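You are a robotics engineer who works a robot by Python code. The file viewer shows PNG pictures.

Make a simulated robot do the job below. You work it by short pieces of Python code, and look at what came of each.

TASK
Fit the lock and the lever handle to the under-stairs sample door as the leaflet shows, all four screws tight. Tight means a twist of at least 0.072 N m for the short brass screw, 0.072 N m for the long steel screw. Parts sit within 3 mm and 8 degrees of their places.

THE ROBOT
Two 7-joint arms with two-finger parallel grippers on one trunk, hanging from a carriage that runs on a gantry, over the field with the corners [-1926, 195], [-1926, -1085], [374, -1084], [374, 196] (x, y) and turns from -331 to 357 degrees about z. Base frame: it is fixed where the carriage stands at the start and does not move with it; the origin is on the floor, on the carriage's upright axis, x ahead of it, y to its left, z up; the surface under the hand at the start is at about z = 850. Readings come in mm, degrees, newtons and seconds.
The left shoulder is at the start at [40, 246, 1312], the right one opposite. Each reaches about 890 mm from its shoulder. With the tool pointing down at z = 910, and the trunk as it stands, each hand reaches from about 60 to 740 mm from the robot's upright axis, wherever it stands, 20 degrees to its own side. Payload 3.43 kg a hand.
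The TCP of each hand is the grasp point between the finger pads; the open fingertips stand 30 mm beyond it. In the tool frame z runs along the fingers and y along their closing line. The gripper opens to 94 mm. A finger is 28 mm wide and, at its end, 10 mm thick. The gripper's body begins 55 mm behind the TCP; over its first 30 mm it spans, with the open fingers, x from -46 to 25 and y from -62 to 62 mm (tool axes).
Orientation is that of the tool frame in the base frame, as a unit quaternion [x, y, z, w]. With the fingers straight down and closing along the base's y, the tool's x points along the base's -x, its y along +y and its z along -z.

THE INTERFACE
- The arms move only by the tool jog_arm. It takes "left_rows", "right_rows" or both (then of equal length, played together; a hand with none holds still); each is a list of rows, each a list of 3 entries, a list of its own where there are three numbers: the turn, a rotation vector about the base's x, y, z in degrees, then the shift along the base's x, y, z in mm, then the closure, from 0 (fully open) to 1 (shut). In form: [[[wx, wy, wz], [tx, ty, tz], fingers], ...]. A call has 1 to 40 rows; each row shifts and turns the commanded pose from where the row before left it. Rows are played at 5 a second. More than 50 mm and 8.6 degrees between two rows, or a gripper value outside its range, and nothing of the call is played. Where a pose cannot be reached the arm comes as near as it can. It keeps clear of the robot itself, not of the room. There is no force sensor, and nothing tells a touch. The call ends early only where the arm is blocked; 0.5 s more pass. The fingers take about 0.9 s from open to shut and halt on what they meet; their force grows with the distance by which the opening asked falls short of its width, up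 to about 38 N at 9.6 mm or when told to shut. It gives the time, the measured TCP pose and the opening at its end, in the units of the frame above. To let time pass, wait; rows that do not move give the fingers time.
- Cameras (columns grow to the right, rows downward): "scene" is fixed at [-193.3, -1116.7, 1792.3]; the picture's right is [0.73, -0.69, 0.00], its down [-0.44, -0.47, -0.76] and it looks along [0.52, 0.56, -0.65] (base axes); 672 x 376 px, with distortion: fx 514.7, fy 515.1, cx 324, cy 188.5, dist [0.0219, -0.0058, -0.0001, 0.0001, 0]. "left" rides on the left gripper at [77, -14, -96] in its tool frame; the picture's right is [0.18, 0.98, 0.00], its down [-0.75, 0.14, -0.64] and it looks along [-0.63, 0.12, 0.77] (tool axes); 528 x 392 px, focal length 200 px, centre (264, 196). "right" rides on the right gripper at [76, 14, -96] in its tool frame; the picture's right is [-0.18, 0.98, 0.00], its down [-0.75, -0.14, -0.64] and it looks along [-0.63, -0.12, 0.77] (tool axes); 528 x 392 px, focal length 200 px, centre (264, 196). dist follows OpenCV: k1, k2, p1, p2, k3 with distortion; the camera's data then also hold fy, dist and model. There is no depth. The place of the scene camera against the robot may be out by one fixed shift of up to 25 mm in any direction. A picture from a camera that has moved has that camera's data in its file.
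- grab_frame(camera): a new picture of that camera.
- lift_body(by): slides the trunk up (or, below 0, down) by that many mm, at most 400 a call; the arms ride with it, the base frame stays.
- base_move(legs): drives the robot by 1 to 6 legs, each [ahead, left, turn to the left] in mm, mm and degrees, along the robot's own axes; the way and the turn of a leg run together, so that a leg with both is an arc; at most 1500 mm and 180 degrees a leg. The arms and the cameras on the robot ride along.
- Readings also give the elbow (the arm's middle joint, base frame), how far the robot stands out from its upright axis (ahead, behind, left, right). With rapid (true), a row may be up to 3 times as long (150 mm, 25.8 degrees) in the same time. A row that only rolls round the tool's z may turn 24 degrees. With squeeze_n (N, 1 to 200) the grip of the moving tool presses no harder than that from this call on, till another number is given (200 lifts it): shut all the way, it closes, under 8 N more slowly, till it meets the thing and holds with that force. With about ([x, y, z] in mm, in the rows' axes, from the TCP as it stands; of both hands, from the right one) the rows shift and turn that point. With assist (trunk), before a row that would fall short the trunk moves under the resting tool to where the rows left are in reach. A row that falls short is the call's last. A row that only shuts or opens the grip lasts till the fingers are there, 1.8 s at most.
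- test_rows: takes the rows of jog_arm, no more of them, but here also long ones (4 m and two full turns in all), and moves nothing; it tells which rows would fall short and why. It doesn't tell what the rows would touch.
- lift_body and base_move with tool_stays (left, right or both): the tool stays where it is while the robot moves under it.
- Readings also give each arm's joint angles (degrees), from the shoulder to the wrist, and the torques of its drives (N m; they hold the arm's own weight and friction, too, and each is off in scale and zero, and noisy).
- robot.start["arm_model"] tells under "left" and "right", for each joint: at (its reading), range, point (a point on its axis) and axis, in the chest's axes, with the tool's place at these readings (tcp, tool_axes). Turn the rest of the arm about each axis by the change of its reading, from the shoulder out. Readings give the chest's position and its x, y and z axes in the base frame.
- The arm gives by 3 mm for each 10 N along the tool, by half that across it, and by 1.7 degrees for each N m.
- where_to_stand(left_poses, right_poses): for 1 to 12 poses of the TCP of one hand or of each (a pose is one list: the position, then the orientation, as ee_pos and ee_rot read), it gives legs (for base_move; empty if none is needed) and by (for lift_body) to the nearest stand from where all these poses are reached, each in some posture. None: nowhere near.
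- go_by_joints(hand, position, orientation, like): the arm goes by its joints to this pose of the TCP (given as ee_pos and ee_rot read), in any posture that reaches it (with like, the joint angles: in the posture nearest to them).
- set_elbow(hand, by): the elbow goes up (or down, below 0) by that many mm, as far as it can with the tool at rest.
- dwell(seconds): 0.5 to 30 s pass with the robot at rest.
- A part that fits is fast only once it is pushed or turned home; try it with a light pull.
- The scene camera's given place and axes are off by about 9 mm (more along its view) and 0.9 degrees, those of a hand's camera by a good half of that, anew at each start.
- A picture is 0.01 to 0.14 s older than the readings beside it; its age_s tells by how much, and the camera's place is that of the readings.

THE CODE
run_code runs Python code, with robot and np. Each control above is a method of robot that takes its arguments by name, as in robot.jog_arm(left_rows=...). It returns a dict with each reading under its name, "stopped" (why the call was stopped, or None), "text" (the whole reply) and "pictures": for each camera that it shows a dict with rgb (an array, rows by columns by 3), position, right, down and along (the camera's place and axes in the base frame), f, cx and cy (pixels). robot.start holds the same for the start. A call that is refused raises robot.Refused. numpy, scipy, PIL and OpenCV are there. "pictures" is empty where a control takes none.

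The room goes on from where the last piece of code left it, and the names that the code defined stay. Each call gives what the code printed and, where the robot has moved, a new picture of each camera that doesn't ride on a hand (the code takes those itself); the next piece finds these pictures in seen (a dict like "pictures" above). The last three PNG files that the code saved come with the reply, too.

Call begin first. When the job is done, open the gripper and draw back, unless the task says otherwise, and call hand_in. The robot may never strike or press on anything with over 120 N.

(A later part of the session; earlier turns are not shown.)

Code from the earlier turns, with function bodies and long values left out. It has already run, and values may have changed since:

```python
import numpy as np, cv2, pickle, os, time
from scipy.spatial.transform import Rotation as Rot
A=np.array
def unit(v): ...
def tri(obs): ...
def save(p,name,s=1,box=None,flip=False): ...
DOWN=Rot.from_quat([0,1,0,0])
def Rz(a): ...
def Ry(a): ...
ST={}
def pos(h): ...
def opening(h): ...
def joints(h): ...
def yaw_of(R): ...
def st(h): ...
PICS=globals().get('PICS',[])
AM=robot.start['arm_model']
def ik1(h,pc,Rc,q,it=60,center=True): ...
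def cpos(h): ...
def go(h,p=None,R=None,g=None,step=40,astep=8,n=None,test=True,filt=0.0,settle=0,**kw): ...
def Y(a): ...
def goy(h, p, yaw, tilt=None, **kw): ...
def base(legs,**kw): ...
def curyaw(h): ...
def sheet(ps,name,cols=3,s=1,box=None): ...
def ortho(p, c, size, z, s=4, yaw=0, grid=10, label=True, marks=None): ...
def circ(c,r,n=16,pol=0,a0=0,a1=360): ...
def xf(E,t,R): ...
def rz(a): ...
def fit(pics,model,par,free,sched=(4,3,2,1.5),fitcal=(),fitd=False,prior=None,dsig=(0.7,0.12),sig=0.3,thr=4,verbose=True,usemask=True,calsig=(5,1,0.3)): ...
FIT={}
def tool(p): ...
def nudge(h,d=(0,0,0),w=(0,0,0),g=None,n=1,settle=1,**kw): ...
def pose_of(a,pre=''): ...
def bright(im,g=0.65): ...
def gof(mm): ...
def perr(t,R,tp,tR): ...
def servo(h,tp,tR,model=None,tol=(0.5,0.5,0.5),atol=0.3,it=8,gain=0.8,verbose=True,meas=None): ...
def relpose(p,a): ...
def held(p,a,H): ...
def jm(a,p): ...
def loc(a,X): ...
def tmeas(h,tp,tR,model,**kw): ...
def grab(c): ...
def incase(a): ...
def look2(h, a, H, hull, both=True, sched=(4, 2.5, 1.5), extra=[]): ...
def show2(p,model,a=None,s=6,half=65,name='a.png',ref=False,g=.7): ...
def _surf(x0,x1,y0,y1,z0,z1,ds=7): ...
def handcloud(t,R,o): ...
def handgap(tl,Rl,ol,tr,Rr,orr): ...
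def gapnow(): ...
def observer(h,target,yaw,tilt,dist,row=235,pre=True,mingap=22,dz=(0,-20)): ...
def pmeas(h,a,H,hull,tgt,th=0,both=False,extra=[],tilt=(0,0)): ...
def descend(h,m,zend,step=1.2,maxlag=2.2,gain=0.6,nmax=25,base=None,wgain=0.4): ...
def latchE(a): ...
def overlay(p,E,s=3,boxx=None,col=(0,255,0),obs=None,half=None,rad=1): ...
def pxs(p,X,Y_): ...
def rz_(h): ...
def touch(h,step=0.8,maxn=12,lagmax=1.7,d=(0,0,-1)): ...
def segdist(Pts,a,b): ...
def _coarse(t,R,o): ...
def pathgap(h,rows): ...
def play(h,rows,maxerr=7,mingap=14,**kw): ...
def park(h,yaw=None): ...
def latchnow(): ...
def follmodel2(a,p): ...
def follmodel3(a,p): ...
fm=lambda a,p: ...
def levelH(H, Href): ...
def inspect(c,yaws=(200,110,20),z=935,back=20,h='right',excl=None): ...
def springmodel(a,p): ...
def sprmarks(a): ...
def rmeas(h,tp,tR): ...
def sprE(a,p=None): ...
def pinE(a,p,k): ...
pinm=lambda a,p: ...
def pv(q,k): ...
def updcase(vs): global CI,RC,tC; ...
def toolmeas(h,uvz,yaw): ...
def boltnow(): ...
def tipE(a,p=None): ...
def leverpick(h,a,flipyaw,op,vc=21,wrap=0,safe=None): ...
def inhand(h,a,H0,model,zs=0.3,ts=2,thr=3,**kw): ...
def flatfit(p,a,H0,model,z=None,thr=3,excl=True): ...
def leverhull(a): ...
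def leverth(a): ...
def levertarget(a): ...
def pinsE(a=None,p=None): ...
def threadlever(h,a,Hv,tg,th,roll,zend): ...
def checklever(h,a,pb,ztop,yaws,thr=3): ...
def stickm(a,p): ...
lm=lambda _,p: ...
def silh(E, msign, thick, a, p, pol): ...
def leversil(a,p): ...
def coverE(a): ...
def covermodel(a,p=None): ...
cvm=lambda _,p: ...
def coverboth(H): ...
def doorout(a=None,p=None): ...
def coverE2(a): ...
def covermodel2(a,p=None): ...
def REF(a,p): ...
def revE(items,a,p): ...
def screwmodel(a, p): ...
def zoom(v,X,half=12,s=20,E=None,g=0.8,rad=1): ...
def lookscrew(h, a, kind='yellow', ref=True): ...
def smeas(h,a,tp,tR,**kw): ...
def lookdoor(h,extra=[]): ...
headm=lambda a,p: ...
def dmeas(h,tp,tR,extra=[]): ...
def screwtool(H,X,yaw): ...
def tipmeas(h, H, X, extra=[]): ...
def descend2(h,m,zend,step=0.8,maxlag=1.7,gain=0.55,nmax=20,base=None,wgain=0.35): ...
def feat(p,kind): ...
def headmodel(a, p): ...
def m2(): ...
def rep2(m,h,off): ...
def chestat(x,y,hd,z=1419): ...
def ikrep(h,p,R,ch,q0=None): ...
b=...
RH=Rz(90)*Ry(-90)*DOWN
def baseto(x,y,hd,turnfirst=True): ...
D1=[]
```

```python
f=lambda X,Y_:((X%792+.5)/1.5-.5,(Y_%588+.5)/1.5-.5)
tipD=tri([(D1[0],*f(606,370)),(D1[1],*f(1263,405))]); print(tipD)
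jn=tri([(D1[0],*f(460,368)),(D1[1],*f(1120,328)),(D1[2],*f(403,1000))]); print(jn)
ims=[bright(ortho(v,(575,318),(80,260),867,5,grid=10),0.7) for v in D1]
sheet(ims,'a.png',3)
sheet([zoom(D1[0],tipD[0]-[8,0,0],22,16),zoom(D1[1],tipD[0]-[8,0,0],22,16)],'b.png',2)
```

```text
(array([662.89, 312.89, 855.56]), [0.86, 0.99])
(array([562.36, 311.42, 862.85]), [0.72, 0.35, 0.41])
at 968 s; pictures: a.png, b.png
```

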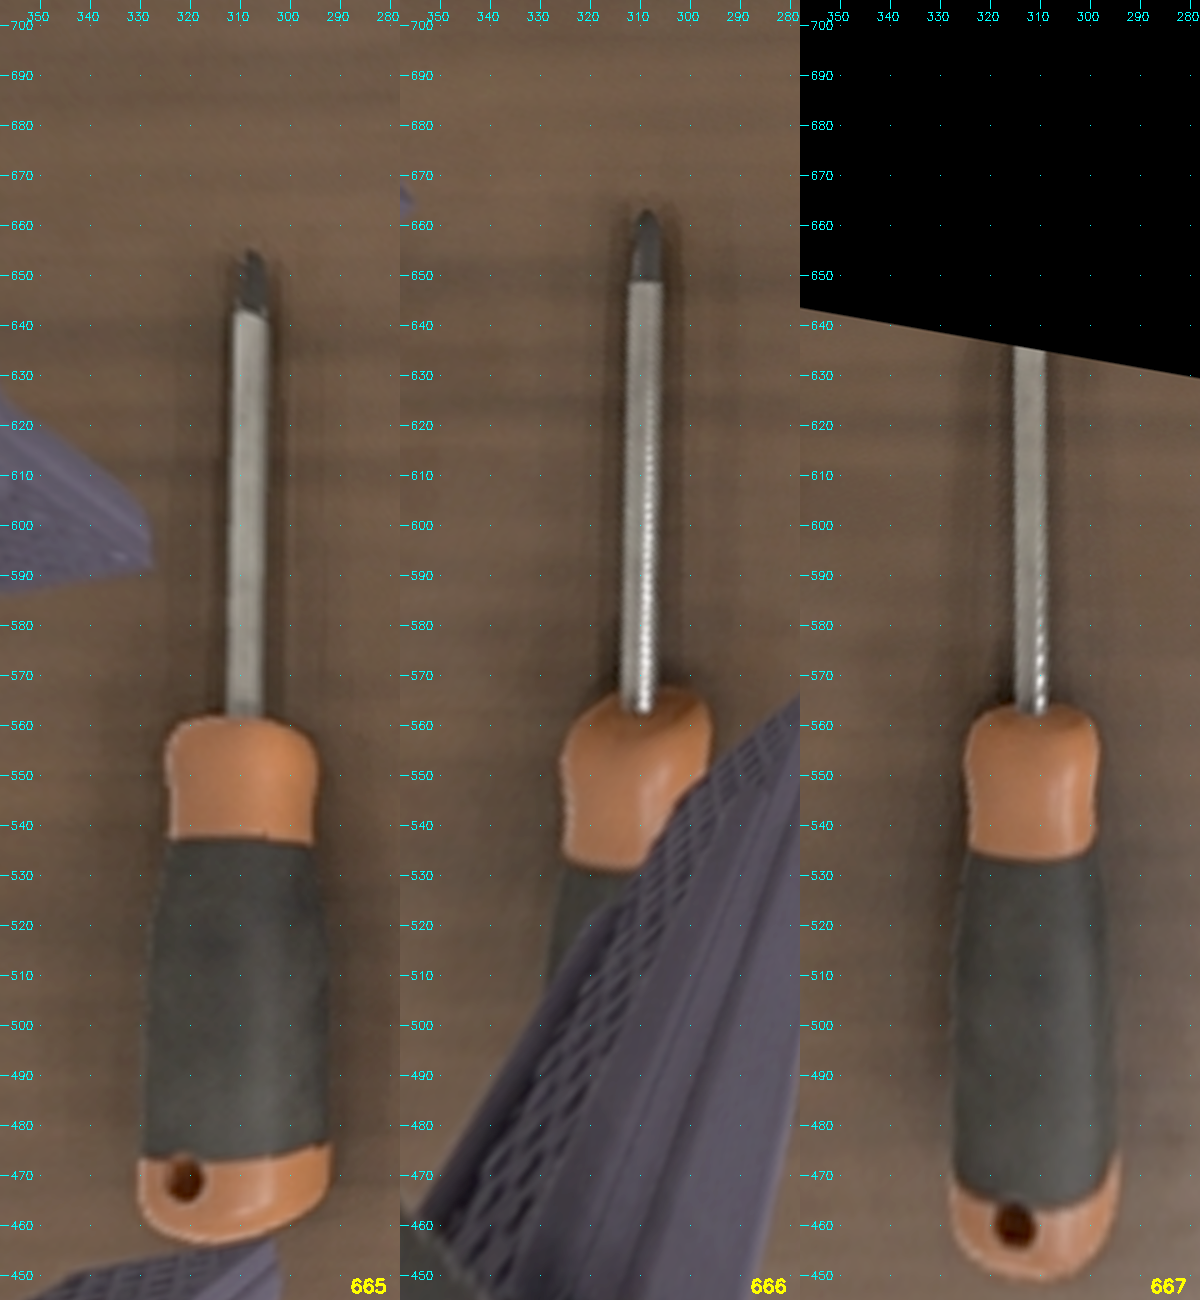

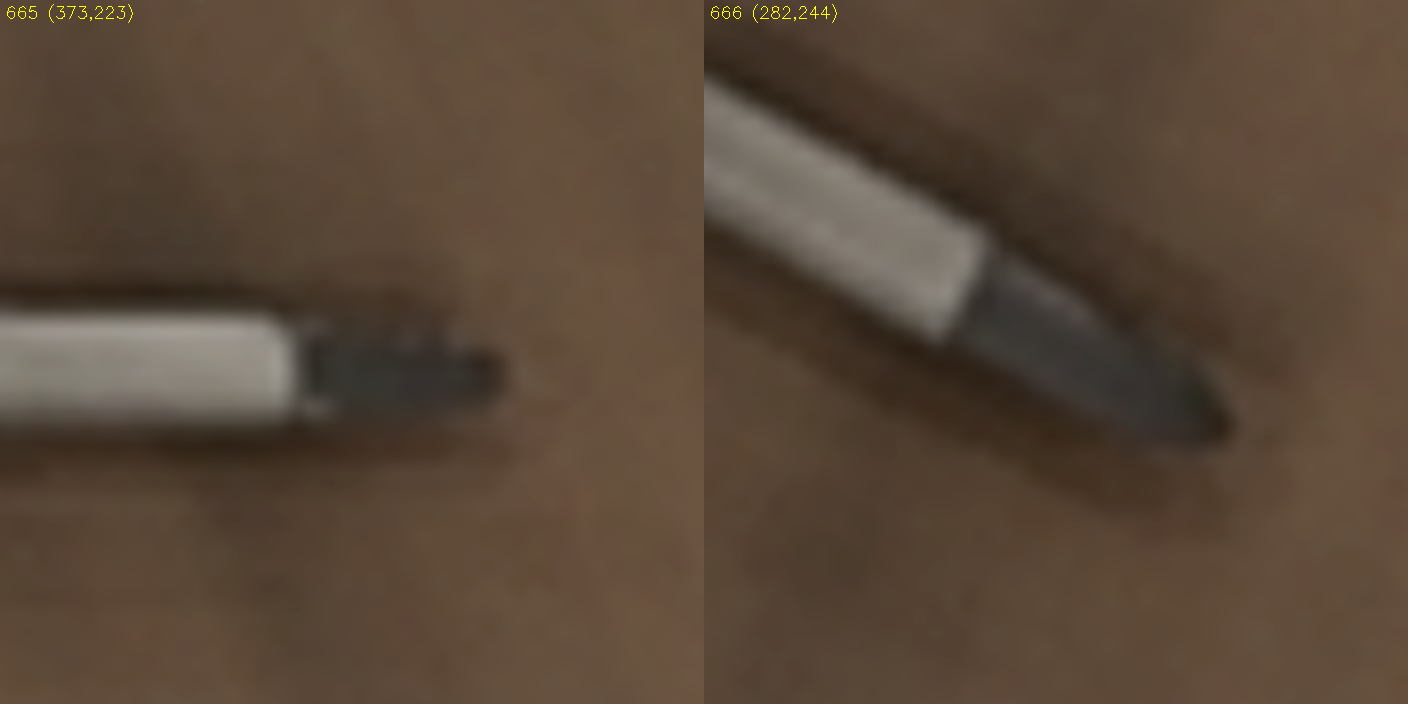

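```python
src='''
DS=[109,118,127,142,157,172,188]
def drivermodel(a,p):
    # origin: tip; z runs to the butt
    it=[]
    if a.get('shaft',1): it+=[('side',a['rs'],a.get('s0',15),a['rs'],a.get('s1',96),12)]
    for i in a.get('segs',range(len(DS)-1)): it.append(('side',a['r%d'%i],DS[i],a['r%d'%(i+1)],DS[i+1],3))
    E=[revE(it,a,p)]
    t,R=pose_of(a); c=R.T@(A(p['position'])-t); phi=np.degrees(np.arctan2(c[1],c[0]))
    for key,r,span,n in a.get('rings',[('z0',a['rs'],40,3),('z1',a['r2'],50,6),('z2',a['r6'],50,6)]):
        E.append(xf(circ([0,0,a[key]],r,n,a0=phi-span,a1=phi+span),t,R))
    return np.vstack(E)
def axisof(a): return pose_of(a)[1][:,2]
def setaxis(a,t,z):
    a=dict(a); a['x'],a['y'],a['z']=t; z=unit(z); ax=np.cross([0,0,1],z); s=np.linalg.norm(ax)
    w=ax/s*np.degrees(np.arctan2(s,z[2])) if s>1e-9 else np.zeros(3); a['rx'],a['ry']=w[:2]; a['th']=0; return a
'''
open('lib30.py','w').write(src); exec(src)
DR=dict(rs=3.2,r0=13,r1=12.8,r2=12.6,r3=14.3,r4=15.5,r5=15.6,r6=15.8,z0=13.5,z1=126,z2=188)
DR=setaxis(DR,[662.5,312.6,857.5],[-100,-1,5])
D1[1]['excl']=np.zeros((392,528),np.uint8)
DR=fit(D1,drivermodel,DR,['y','z','rx','ry','z0','z1','z2'],sched=(4,3,2),thr=2.5,fitd=True)
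DR=fit(D1,drivermodel,DR,['y','z','rx','ry','z0','z1','z2','rs']+['r%d'%i for i in range(7)],sched=(2,1.5),thr=2.5,fitd=True)
print(axisof(DR),[loc(DR,[0,0,s]) for s in (0,100,157,204)],[v['d'] for v in D1])
sheet([bright(overlay(v,np.vstack([drivermodel(DR,v),xf(A([[0,0,0,1,0,0,0],[0,0,205,1,0,0,0]],float),*pose_of(DR))]),3,(170,150,430,392))) for v in D1],'a.png',2)
```

```text
n 199 med|r| 0.25 y=313.14(0.56) z=855.83(1.06) rx=0.95(0.18) ry=-86.26(0.30) z0=15.04(0.52) z1=125.83(0.52) z2=186.68(0.65)
n 197 med|r| 0.17 y=313.32(0.63) z=855.50(1.40) rx=0.88(0.18) ry=-86.56(0.30) z0=14.64(0.60) z1=125.87(0.56) z2=187.07(0.85) rs=3.04(0.04) r0=14.04(0.19) r1=12.95(0.15) r2=12.62(0.13) r3=14.87(0.14) r4=15.26(0.16) r5=15.78(0.17) r6=16.10(0.22)
[-1.   -0.01  0.06] [array([662.5 , 313.32, 855.5 ]), array([562.68, 312.3 , 861.49]), array([505.79, 311.72, 864.91]), array([458.88, 311.25, 867.72])] [array([ 0.52,  0.64,  0.39,  0.02, -0.  ,  0.  ]), array([-0.03, -0.45, -0.04, -0.02, -0.02,  0.08]), array([-0.3 ,  0.7 , -0.05,  0.01, -0.02, -0.08])]
at 968 s; pictures: a.png
```

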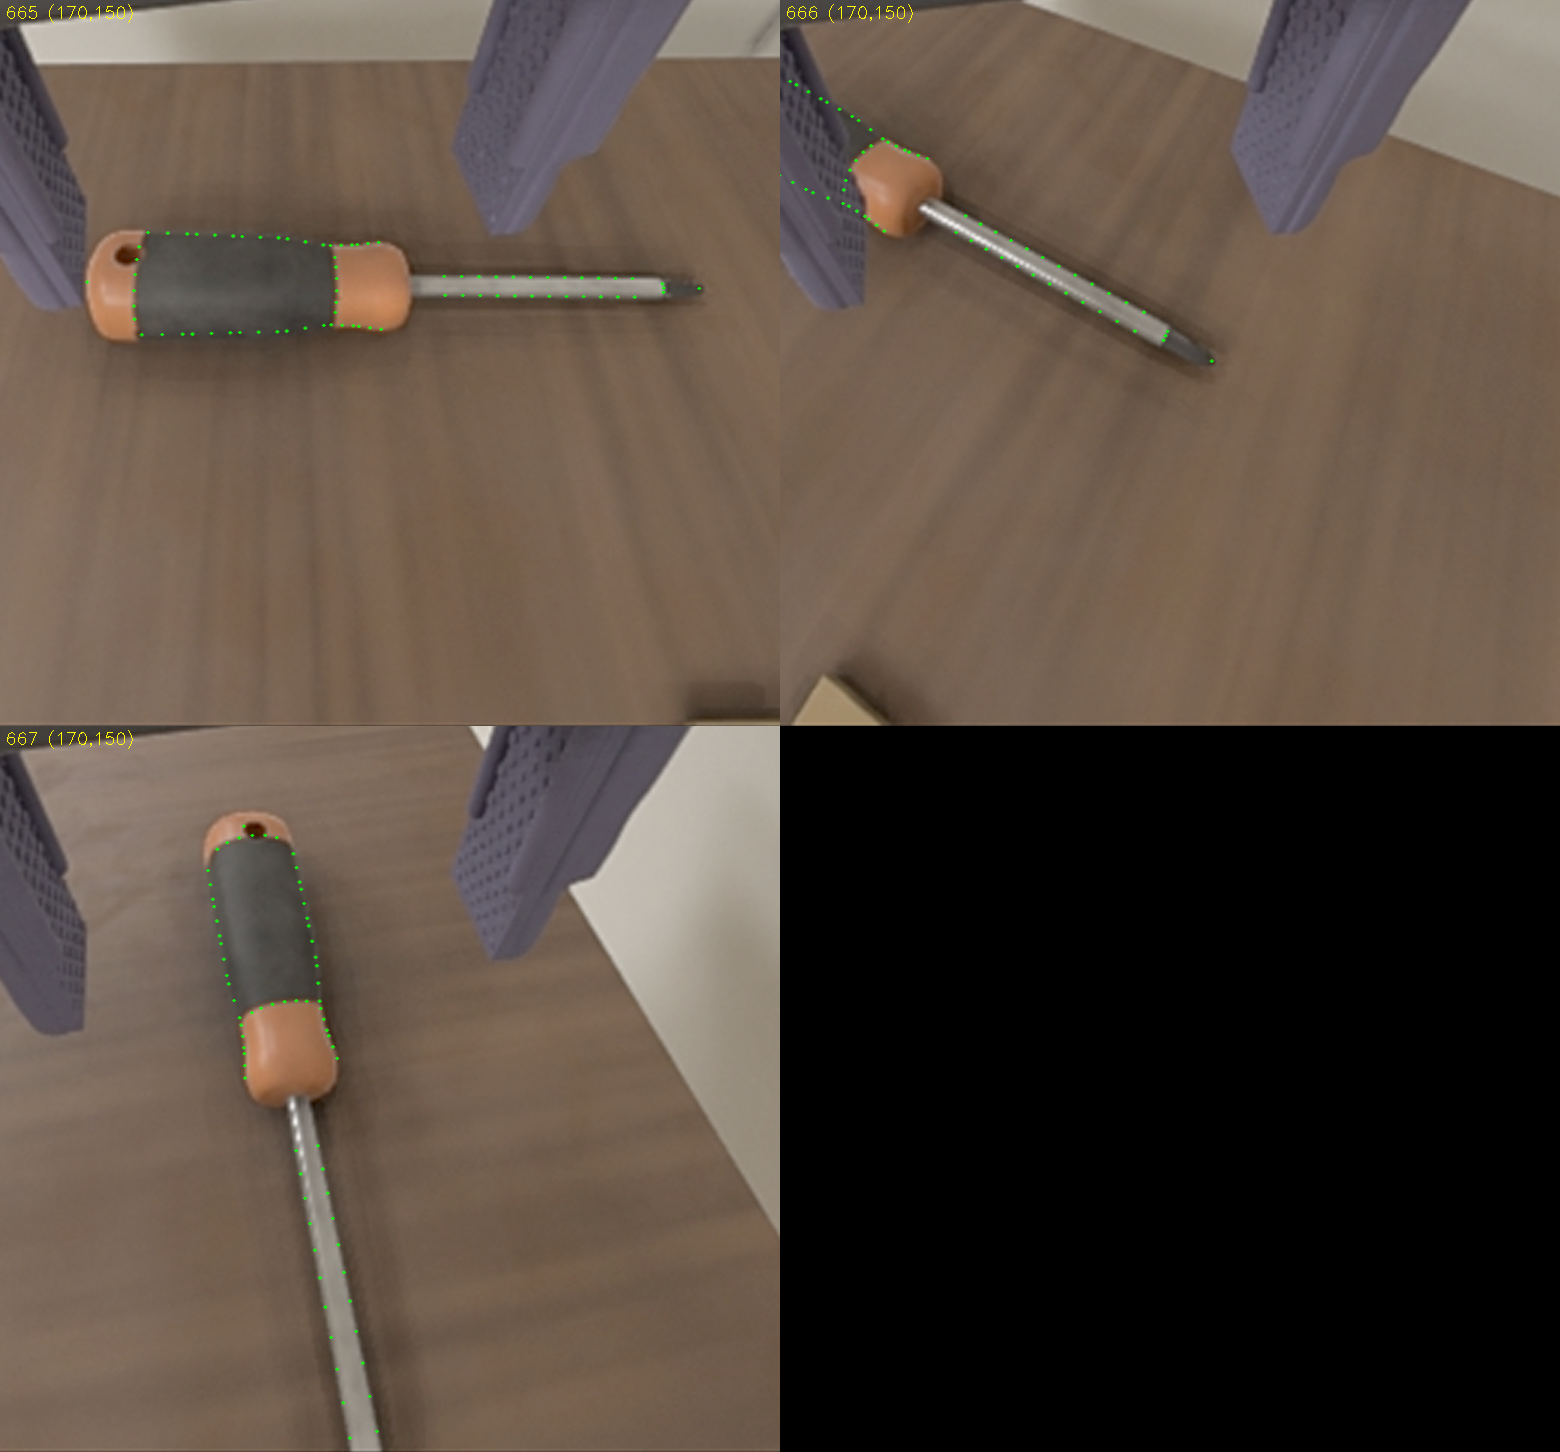

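```python
DR0=dict(DR)
xt=-axisof(DR); zt=unit(A([0,0,-1])-xt*(xt@[0,0,-1])); Rg=Rot.from_matrix(np.stack([xt,np.cross(zt,xt),zt],1))
tp=loc(DR,[0,0,122])-zt*20.5; print(tp,yaw_of(Rg)); PICKD=(tp.copy(),Rg)
dm=lambda _,q:drivermodel(dict(DR,s0=45),q)
go('right',tp-zt*35,Rg,g=gof(50),settle=1)
p,e,w=servo('right',None,None,meas=tmeas('right',tp-zt*35,Rg,dm),tol=(1,0.7,1),atol=0.5,verbose=2)
nudge('right',zt*33.5,n=4)
p,e,w=servo('right',None,None,meas=tmeas('right',tp,Rg,dm),tol=(1,0.6,0.8),atol=0.5,verbose=2)
save(bright(overlay(p,dm({},p),3,(130,120,400,392))),'a.png'); st('right')
```

```text
[541.95 312.09 883.27] -179.41687345779067
servo 0 e [-0.63  0.55  0.92] w [0.13 0.29 0.1 ] (72, 0.19, [0.25, 0.16, 0.29]) id 668
servo 0 e [1.31 0.11 0.76] w [0.15 0.21 0.02] (64, 0.24, [0.26, 0.13, 0.28]) id 669
servo 1 e [-0.03 -0.36 -0.61] w [-0.17 -0.14  0.08] (64, 0.26, [0.26, 0.13, 0.28]) id 670
right pos [541.3 313.4 883.3] yaw -179.5 z [-0.062, 0.004, -0.998] open 49.9 j [76.8, -5.4, -126.6, 56.6, -51.6, 10.1, 23.3] t 971.3
at 971 s; pictures: scene, a.png
```

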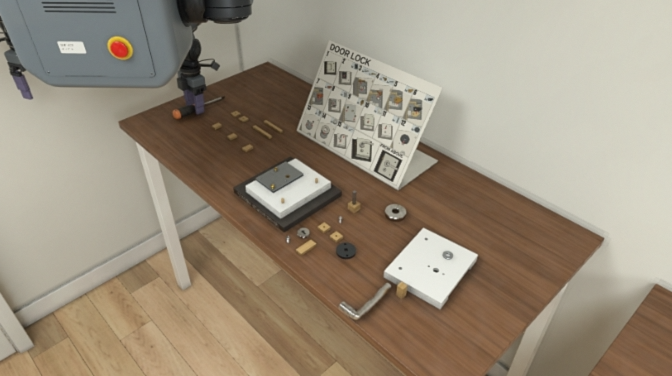

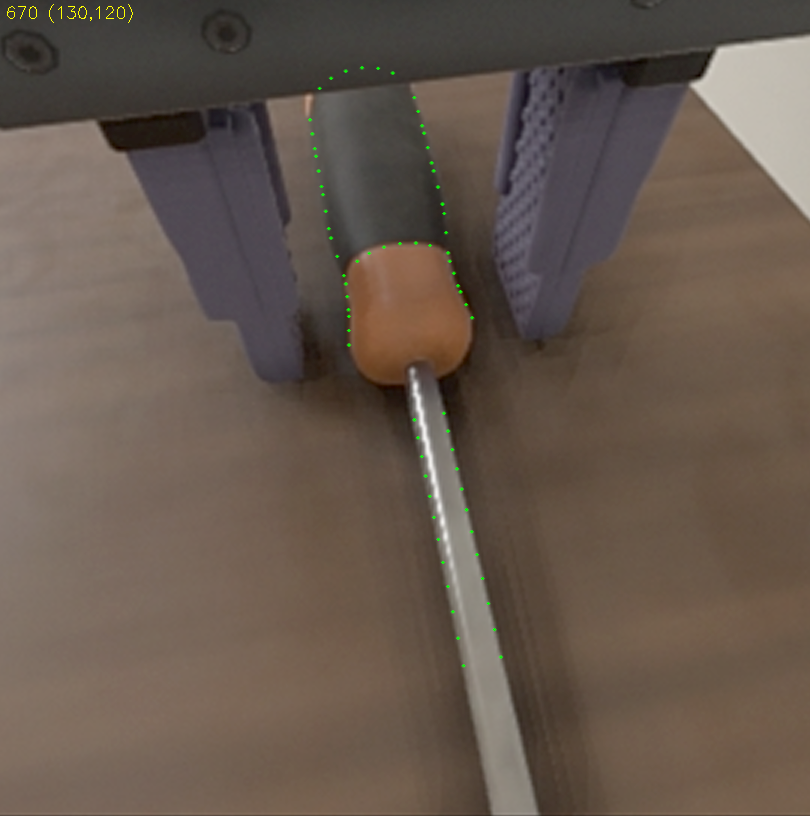

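```python
nudge('right',g=gof(33),settle=1)
nudge('right',g=1,settle=2,squeeze_n=200)
p=grab('right'); print(opening('right'))
HDr0=relpose(PICS[670],DR); print(HDr0[0],HDr0[1][:,2])
go('right',cpos('right')+[0,0,40],step=10,settle=1)
p2=grab('right'); print(opening('right'))
a=held(p2,DR,HDr0); a=setaxis(a,pose_of(a)[0],axisof(a))
a=fit([p2],lambda a,q:drivermodel(dict(a,s0=40),q),a,['x','y','z','rx','ry'],sched=(3,2,1.5),thr=2.5,prior=dict(x=1,y=1.5,z=1,rx=0.7,ry=0.7))
HDr=relpose(p2,a); print(HDr[0],HDr[1][:,2], HDr[0]+122*HDr[1][:,2])
sheet([bright(overlay(q,drivermodel(dict(held(q,DR,HDr0),s0=40),q),3,(130,120,400,392))) for q in(p,p2)],'a.png',2)
```

```text
27.7
[122.06   0.27  20.82] [-1.  0.  0.]
27.7
n 48 med|r| 0.26 x=665.17(0.45) y=314.00(0.13) z=897.06(0.78) rx=0.39(0.13) ry=-86.01(0.39)
[123.64   0.33  19.78] [-1.   -0.   -0.01] [ 1.64 -0.06 18.87]
at 975 s; pictures: scene, a.png
```

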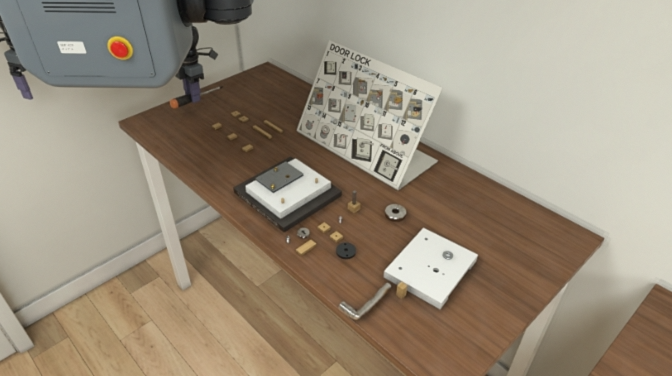

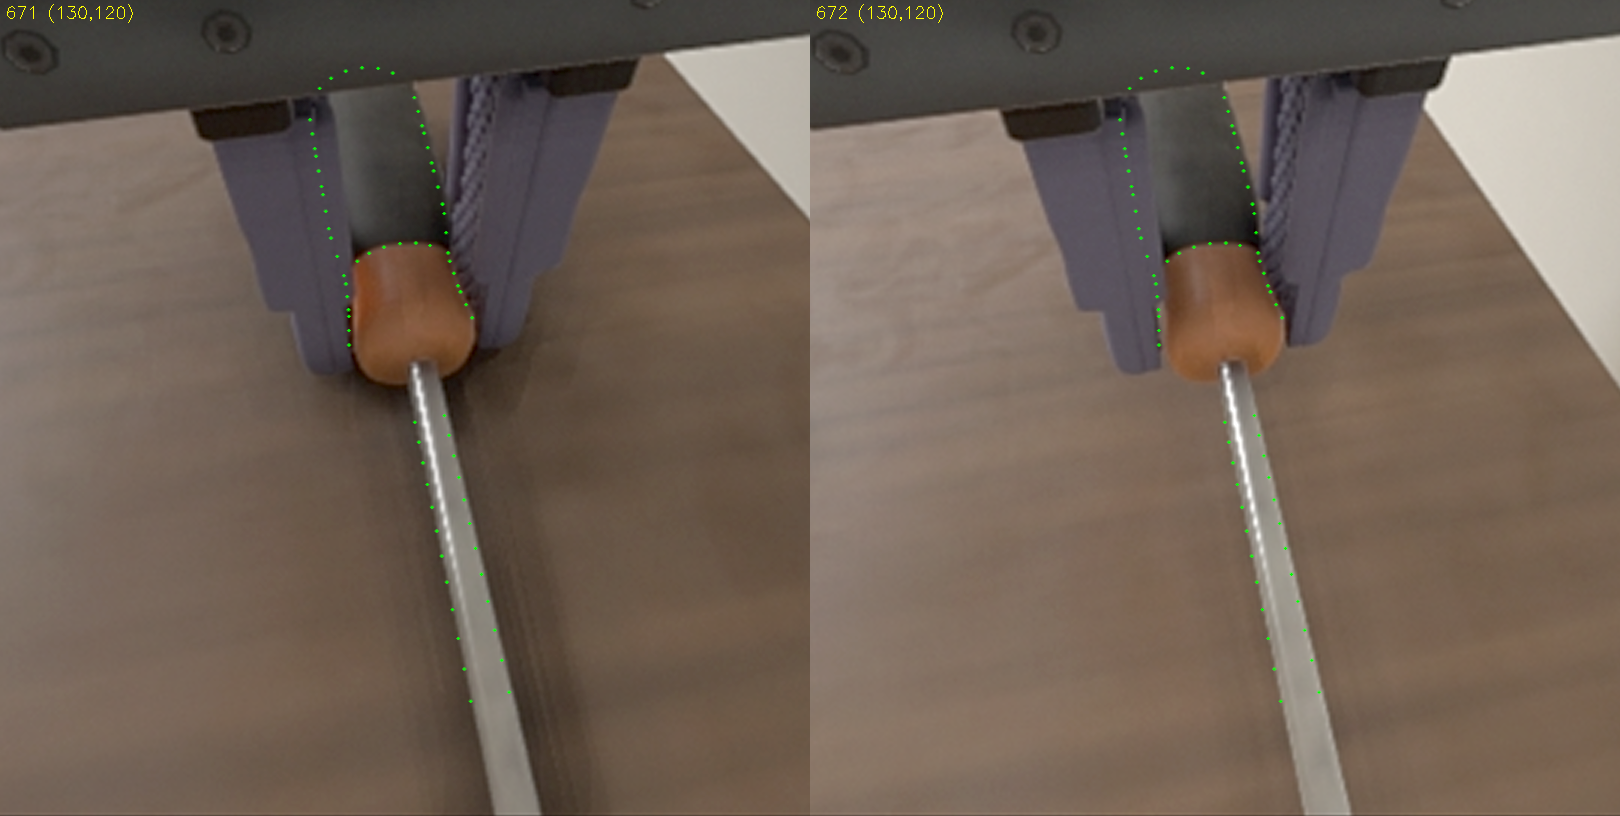

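```python
HDr=((HDr[0]+HDr0[0])/2,HDr0[1])
go('right',cpos('right')+[0,0,60],step=20)
goy('right',[530,260,1050],135,filt=0.6)
baseto(150,-140,0,turnfirst=False)
st('right'); st('left')
HO=A([540,-60,1080.])
go('right',[560,-120,1080],Rz(90)*Ry(-45)*DOWN,filt=0.6)
go('right',HO-[0,20.5,0],RH,filt=0.6,settle=1)
st('right'); print(ST['right_elbow'],gapnow())
p=grab('right'); a=held(p,DR,HDr); print(pose_of(a)[0],axisof(a))
save(bright(overlay(p,drivermodel(dict(a,s0=40),p),2)),'a.png')
```

```text
base [152.7, -139.6, -1.1] [148.7, -138.1, 1412.3]
right pos [ 596.9 -163.4 1048.3] yaw 89.0 z [-0.0, -0.003, -1.0] open 28.0 j [90.7, 10.3, -108.6, 92.2, -71.6, -0.1, 81.8] t 980.9
left pos [ 433.1  236.9 1073.3] yaw -110.6 z [-0.003, 0.001, -1.0] open 84.2 j [93.7, 86.6, -110.6, 135.6, -78.0, -11.7, 28.0] t 980.9
right pos [ 540.6  -83.2 1079.8] yaw 45.1 z [-0.004, 1.0, -0.002] open 28.0 j [49.1, 37.9, -93.0, 99.5, 1.8, 29.1, 48.2] t 984.4
[396.5, -575.0, 1221.8] 227.67192758049723
[540.36 -62.67 956.81] [0. 0. 1.]
at 984 s; pictures: scene, a.png
```

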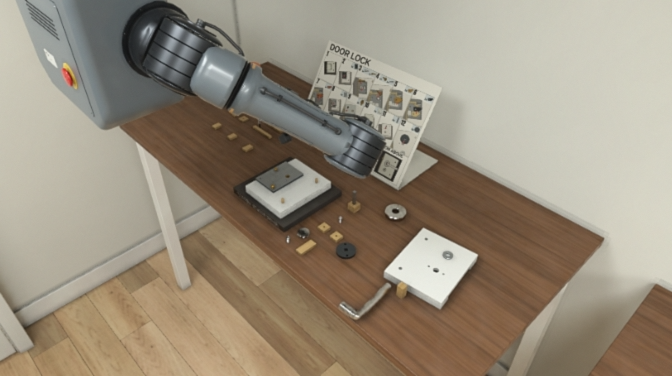

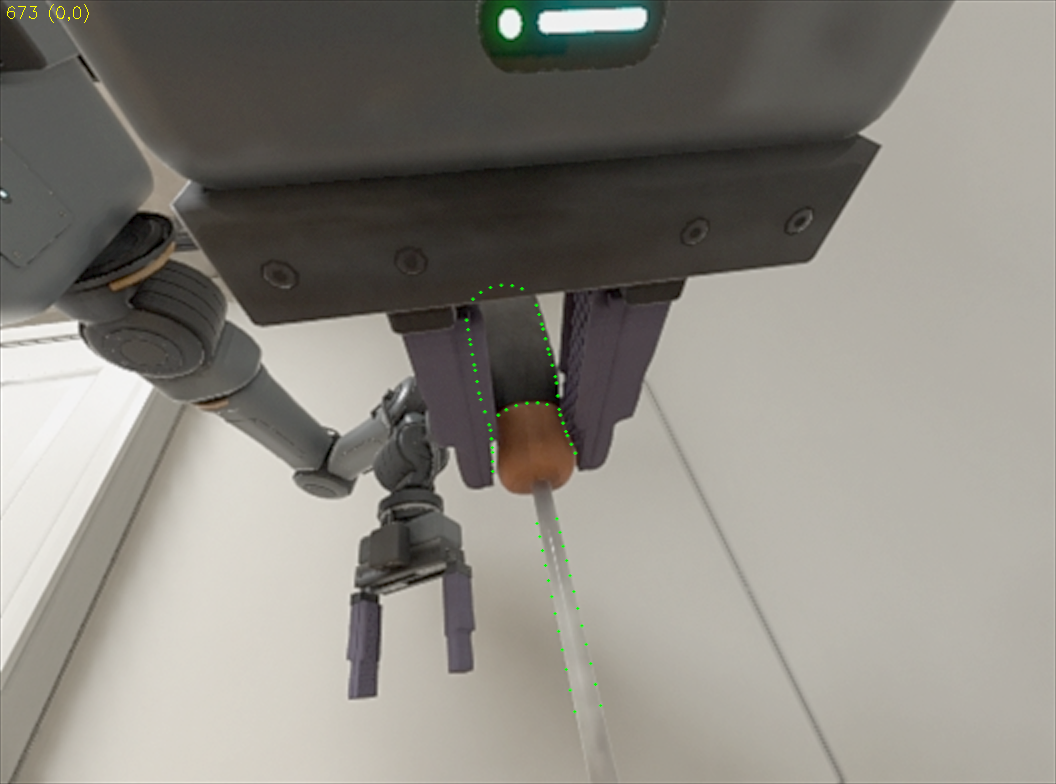

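```python
DH=setaxis(DR,pose_of(a)[0],axisof(a)); T0=pose_of(DH)[0]
top=T0+[0,0,205+30+12]; print(top,curyaw('left'))
go('left',[470,200,1150],g=gof(70))
goy('left',[520,60,top[2]+10],-110,filt=0.6); st('left'); print(gapnow())
D2=[]
for yaw in (-90,-140,-180,-40):
    goy('left',top+rz(yaw)@A([-8,0,0]),yaw,filt=0.6,settle=1); D2.append(grab('left')); st('left'); print(gapnow(),ST['chest position'],pos('right'))
sheet([bright(overlay(q,drivermodel(DH,q),3,(130,120,400,392))) for q in D2],'a.png',2)
```

```text
[ 540.36  -62.67 1203.81] -110.61690198394247
left pos [ 517.6   59.4 1215.5] yaw -110.2 z [-0.004, 0.002, -1.0] open 70.2 j [125.8, 44.6, -117.8, 132.1, -72.5, 17.5, 64.8] t 987.6
123.9952286131927
left pos [ 542.7  -55.4 1203.3] yaw -90.0 z [0.006, 0.0, -1.0] open 70.2 j [118.9, 24.5, -112.0, 120.6, -68.7, 17.4, 95.2] t 988.7
79.58316093001469 [149.8, -139.2, 1412.0] [ 540.4  -83.1 1079. ]
left pos [ 545.9  -57.  1203.1] yaw -140.0 z [-0.002, -0.001, -1.0] open 70.2 j [121.3, 23.0, -115.2, 119.7, -65.5, 19.1, 45.3] t 990.5
58.13492428076379 [149.8, -139.4, 1411.5] [ 540.6  -83.5 1079.1]
left pos [ 548.9  -61.8 1203.8] yaw 180.0 z [0.0, 0.004, -1.0] open 70.2 j [124.3, 20.6, -118.7, 119.2, -61.4, 20.7, 6.6] t 991.9
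55.29317331040311 [149.8, -139.4, 1411.6] [ 540.5  -83.5 1079.1]
left pos [ 534.   -57.2 1202.6] yaw -39.8 z [0.002, -0.001, -1.0] open 70.2 j [117.7, 24.7, -110.3, 121.7, -70.0, 17.0, 146.8] t 995.8
57.337643055330496 [149.8, -139.4, 1412.4] [ 540.6  -83.5 1079.2]
at 996 s; pictures: scene, a.png
```

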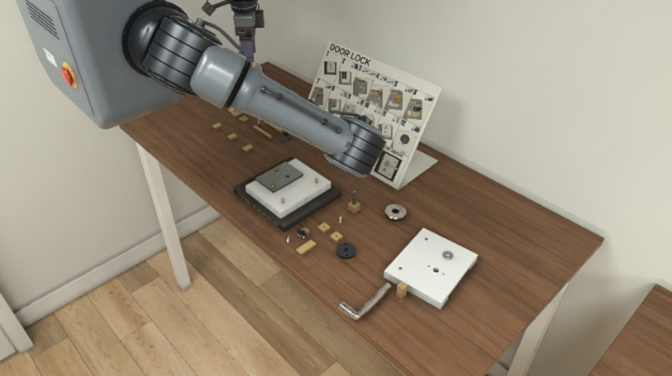

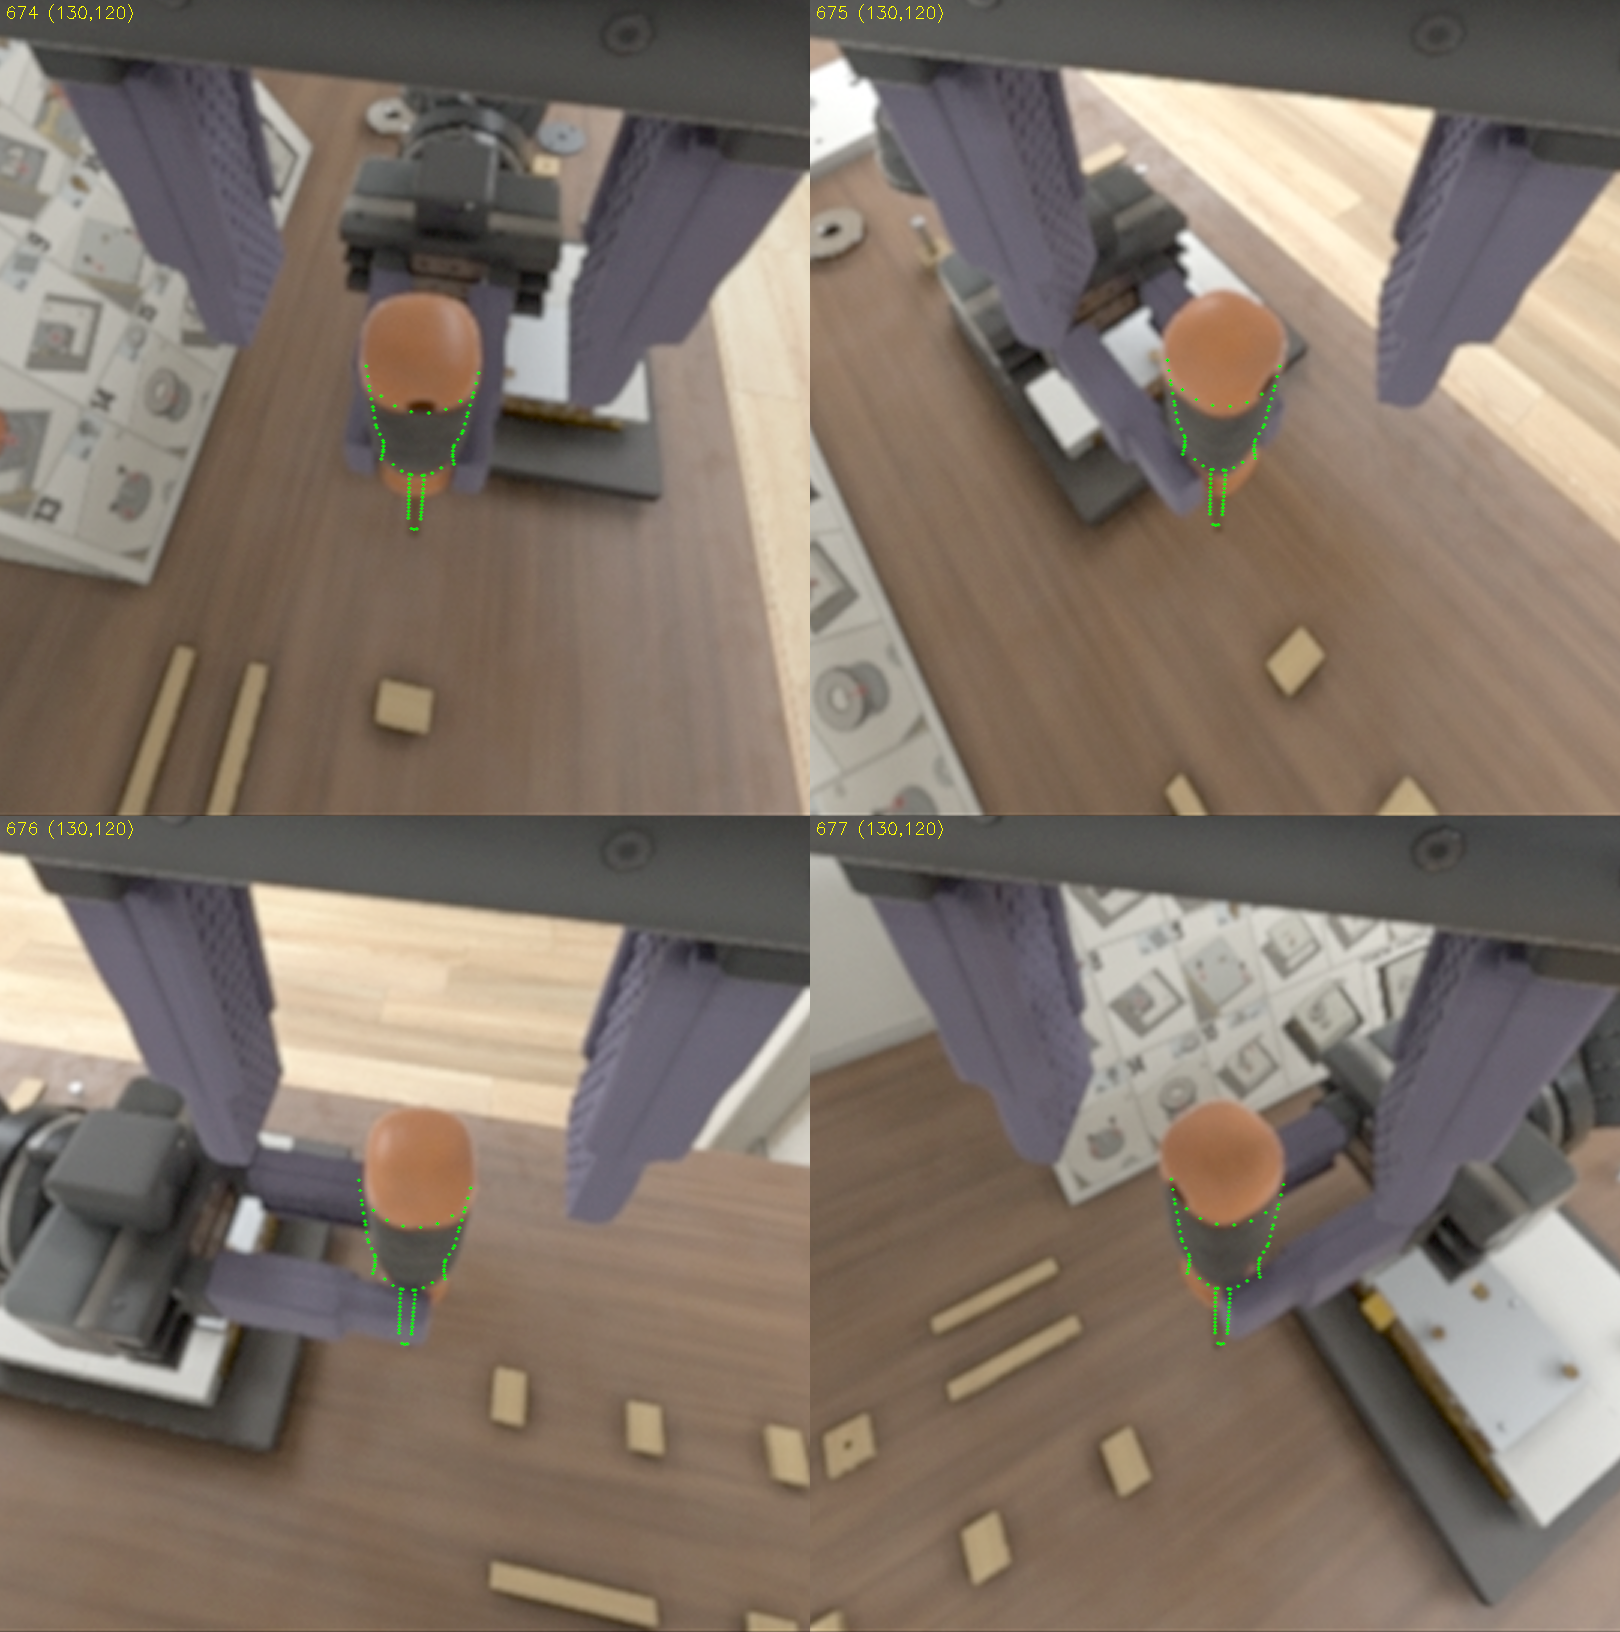

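```python
hm=lambda a,q:drivermodel(dict(a,shaft=0,segs=(4,5),rings=[('z2',a['r6'],25,3)]),q)
for q in D2:
    a=fit([q],lambda a,q:drivermodel(dict(a,shaft=0,segs=(4,5),rings=[],r4=15.3+a['dr'],r5=15.8+a['dr'],r6=16.1+a['dr']),q),dict(DH,dr=0),['x','y','dr'],sched=(3,2,1.5),thr=2,prior=dict(x=2,y=2),usemask=False,verbose=False)
    side=np.cross([0,0,1],unit((A(q['position'])-T0)*[1,1,0])); print(q['id'],side,'%.2f'%((pose_of(a)[0]-T0)@side),'dr %.2f'%a['dr'],FIT['n'])
print(pos('right'),tool(grab('right'))[0])
```

```text
674 [-0.99 -0.11  0.  ] -0.55 dr 1.07 11
675 [-0.74  0.68  0.  ] -0.63 dr -0.44 11
676 [-0.13  0.99  0.  ] 0.98 dr -0.60 12
677 [-0.54 -0.84  0.  ] 0.00 dr -1.03 10
[ 540.6  -83.5 1079.2] [ 540.67  -82.84 1079.49]
at 996 s; pictures: none, as the robot has not moved
```

```python
T1=T0+[0.4,0.5,0]; tp=T1+[0,0,148+30]
goy('left',T1+[0,0,247],-90,g=gof(46),filt=0.5,settle=1)
p,e,w=servo('left',None,None,meas=rmeas('left',T1+[0,0,247],Y(-90)),tol=(0.8,0.8,1),atol=0.4,it=4,gain=0.5,verbose=2)
nudge('left',[0,0,-45],n=4,mingap=6)
p=grab('left'); print(tool(p)[0]-T1,gapnow())
nudge('left',tp-tool(p)[0]*0.5-0.5*cpos('left'),n=3,mingap=6)
L=[]
for k in range(4):
    p=grab('left'); t,R=tool(p); e,w=perr(t,R,tp,Y(-90)); print(e,w,gapnow()); L.append(e)
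    if k>0 and np.abs(e).max()<0.6 and np.abs(w).max()<0.3: break
    nudge('left',e*0.5,w*0.5,mingap=6)
p=grab('left'); q=grab('right')
sheet([bright(overlay(x,drivermodel(setaxis(DH,T1,axisof(DH)),x),3,(130,120,400,392))) for x in(p,q)],'a.png',2)
```

```text
servo 0 e [-1.15 -0.22  0.33] w [-0.05 -0.1   0.2 ] None id 679
servo 1 e [-0.59 -0.97  0.37] w [0.04 0.   0.03] None id 680
servo 2 e [ 0.47 -0.84 -0.11] w [0.05 0.04 0.04] None id 681
servo 3 e [ 0.48 -0.84 -0.01] w [0.05 0.03 0.04] None id 682
[ -1.21  -1.06 200.7 ] 33.358024241278954
[0.01 0.32 0.15] [ 0.04 -0.08 -0.01] 12.03214393147177
[-0.15  0.21 -0.05] [ 0.02 -0.03 -0.01] 12.273548360805167
at 1002 s; pictures: scene, a.png
```

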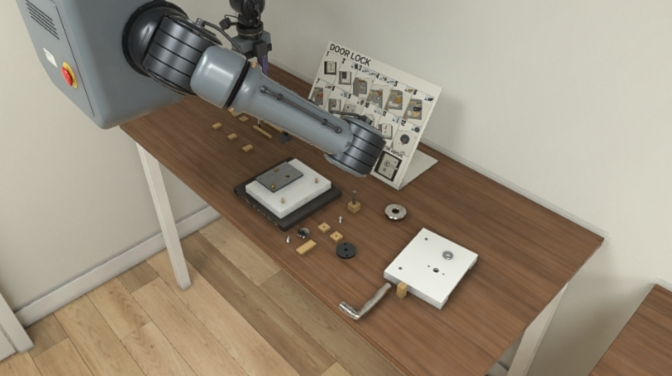

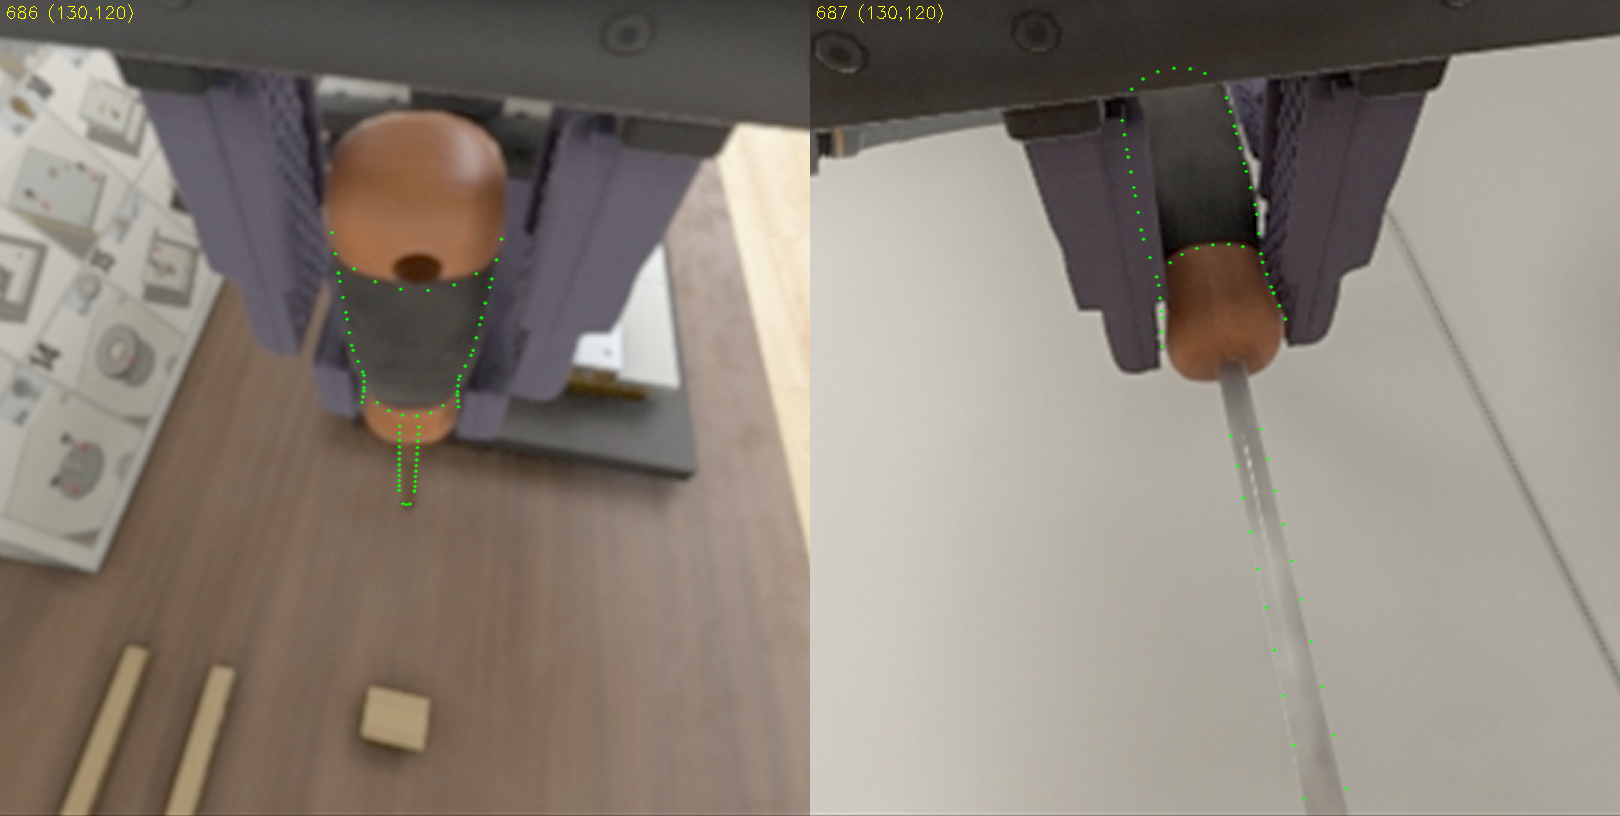

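```python
nudge('left',g=gof(36),settle=1,mingap=6)
nudge('left',g=1,settle=2,squeeze_n=200,mingap=6); print('left',opening('left'))
assert 27<opening('left')<35
p0=grab('left')
nudge('right',g=gof(50),settle=2,mingap=6); print(opening('right'),opening('left'))
p1=grab('left'); q1=grab('right')
nudge('right',[0,-60,-15],n=5,mingap=6)
p2=grab('left'); q2=grab('right')
print(gapnow())
Dn=setaxis(DH,T1,axisof(DH))
sheet([bright(overlay(x,drivermodel(Dn,x),3,(130,120,400,392))) for x in(p1,q1,p2,q2)],'a.png',2)
```

```text
left 33.1
49.7 33.1
44.22471234185299
at 1008 s; pictures: scene, a.png
```

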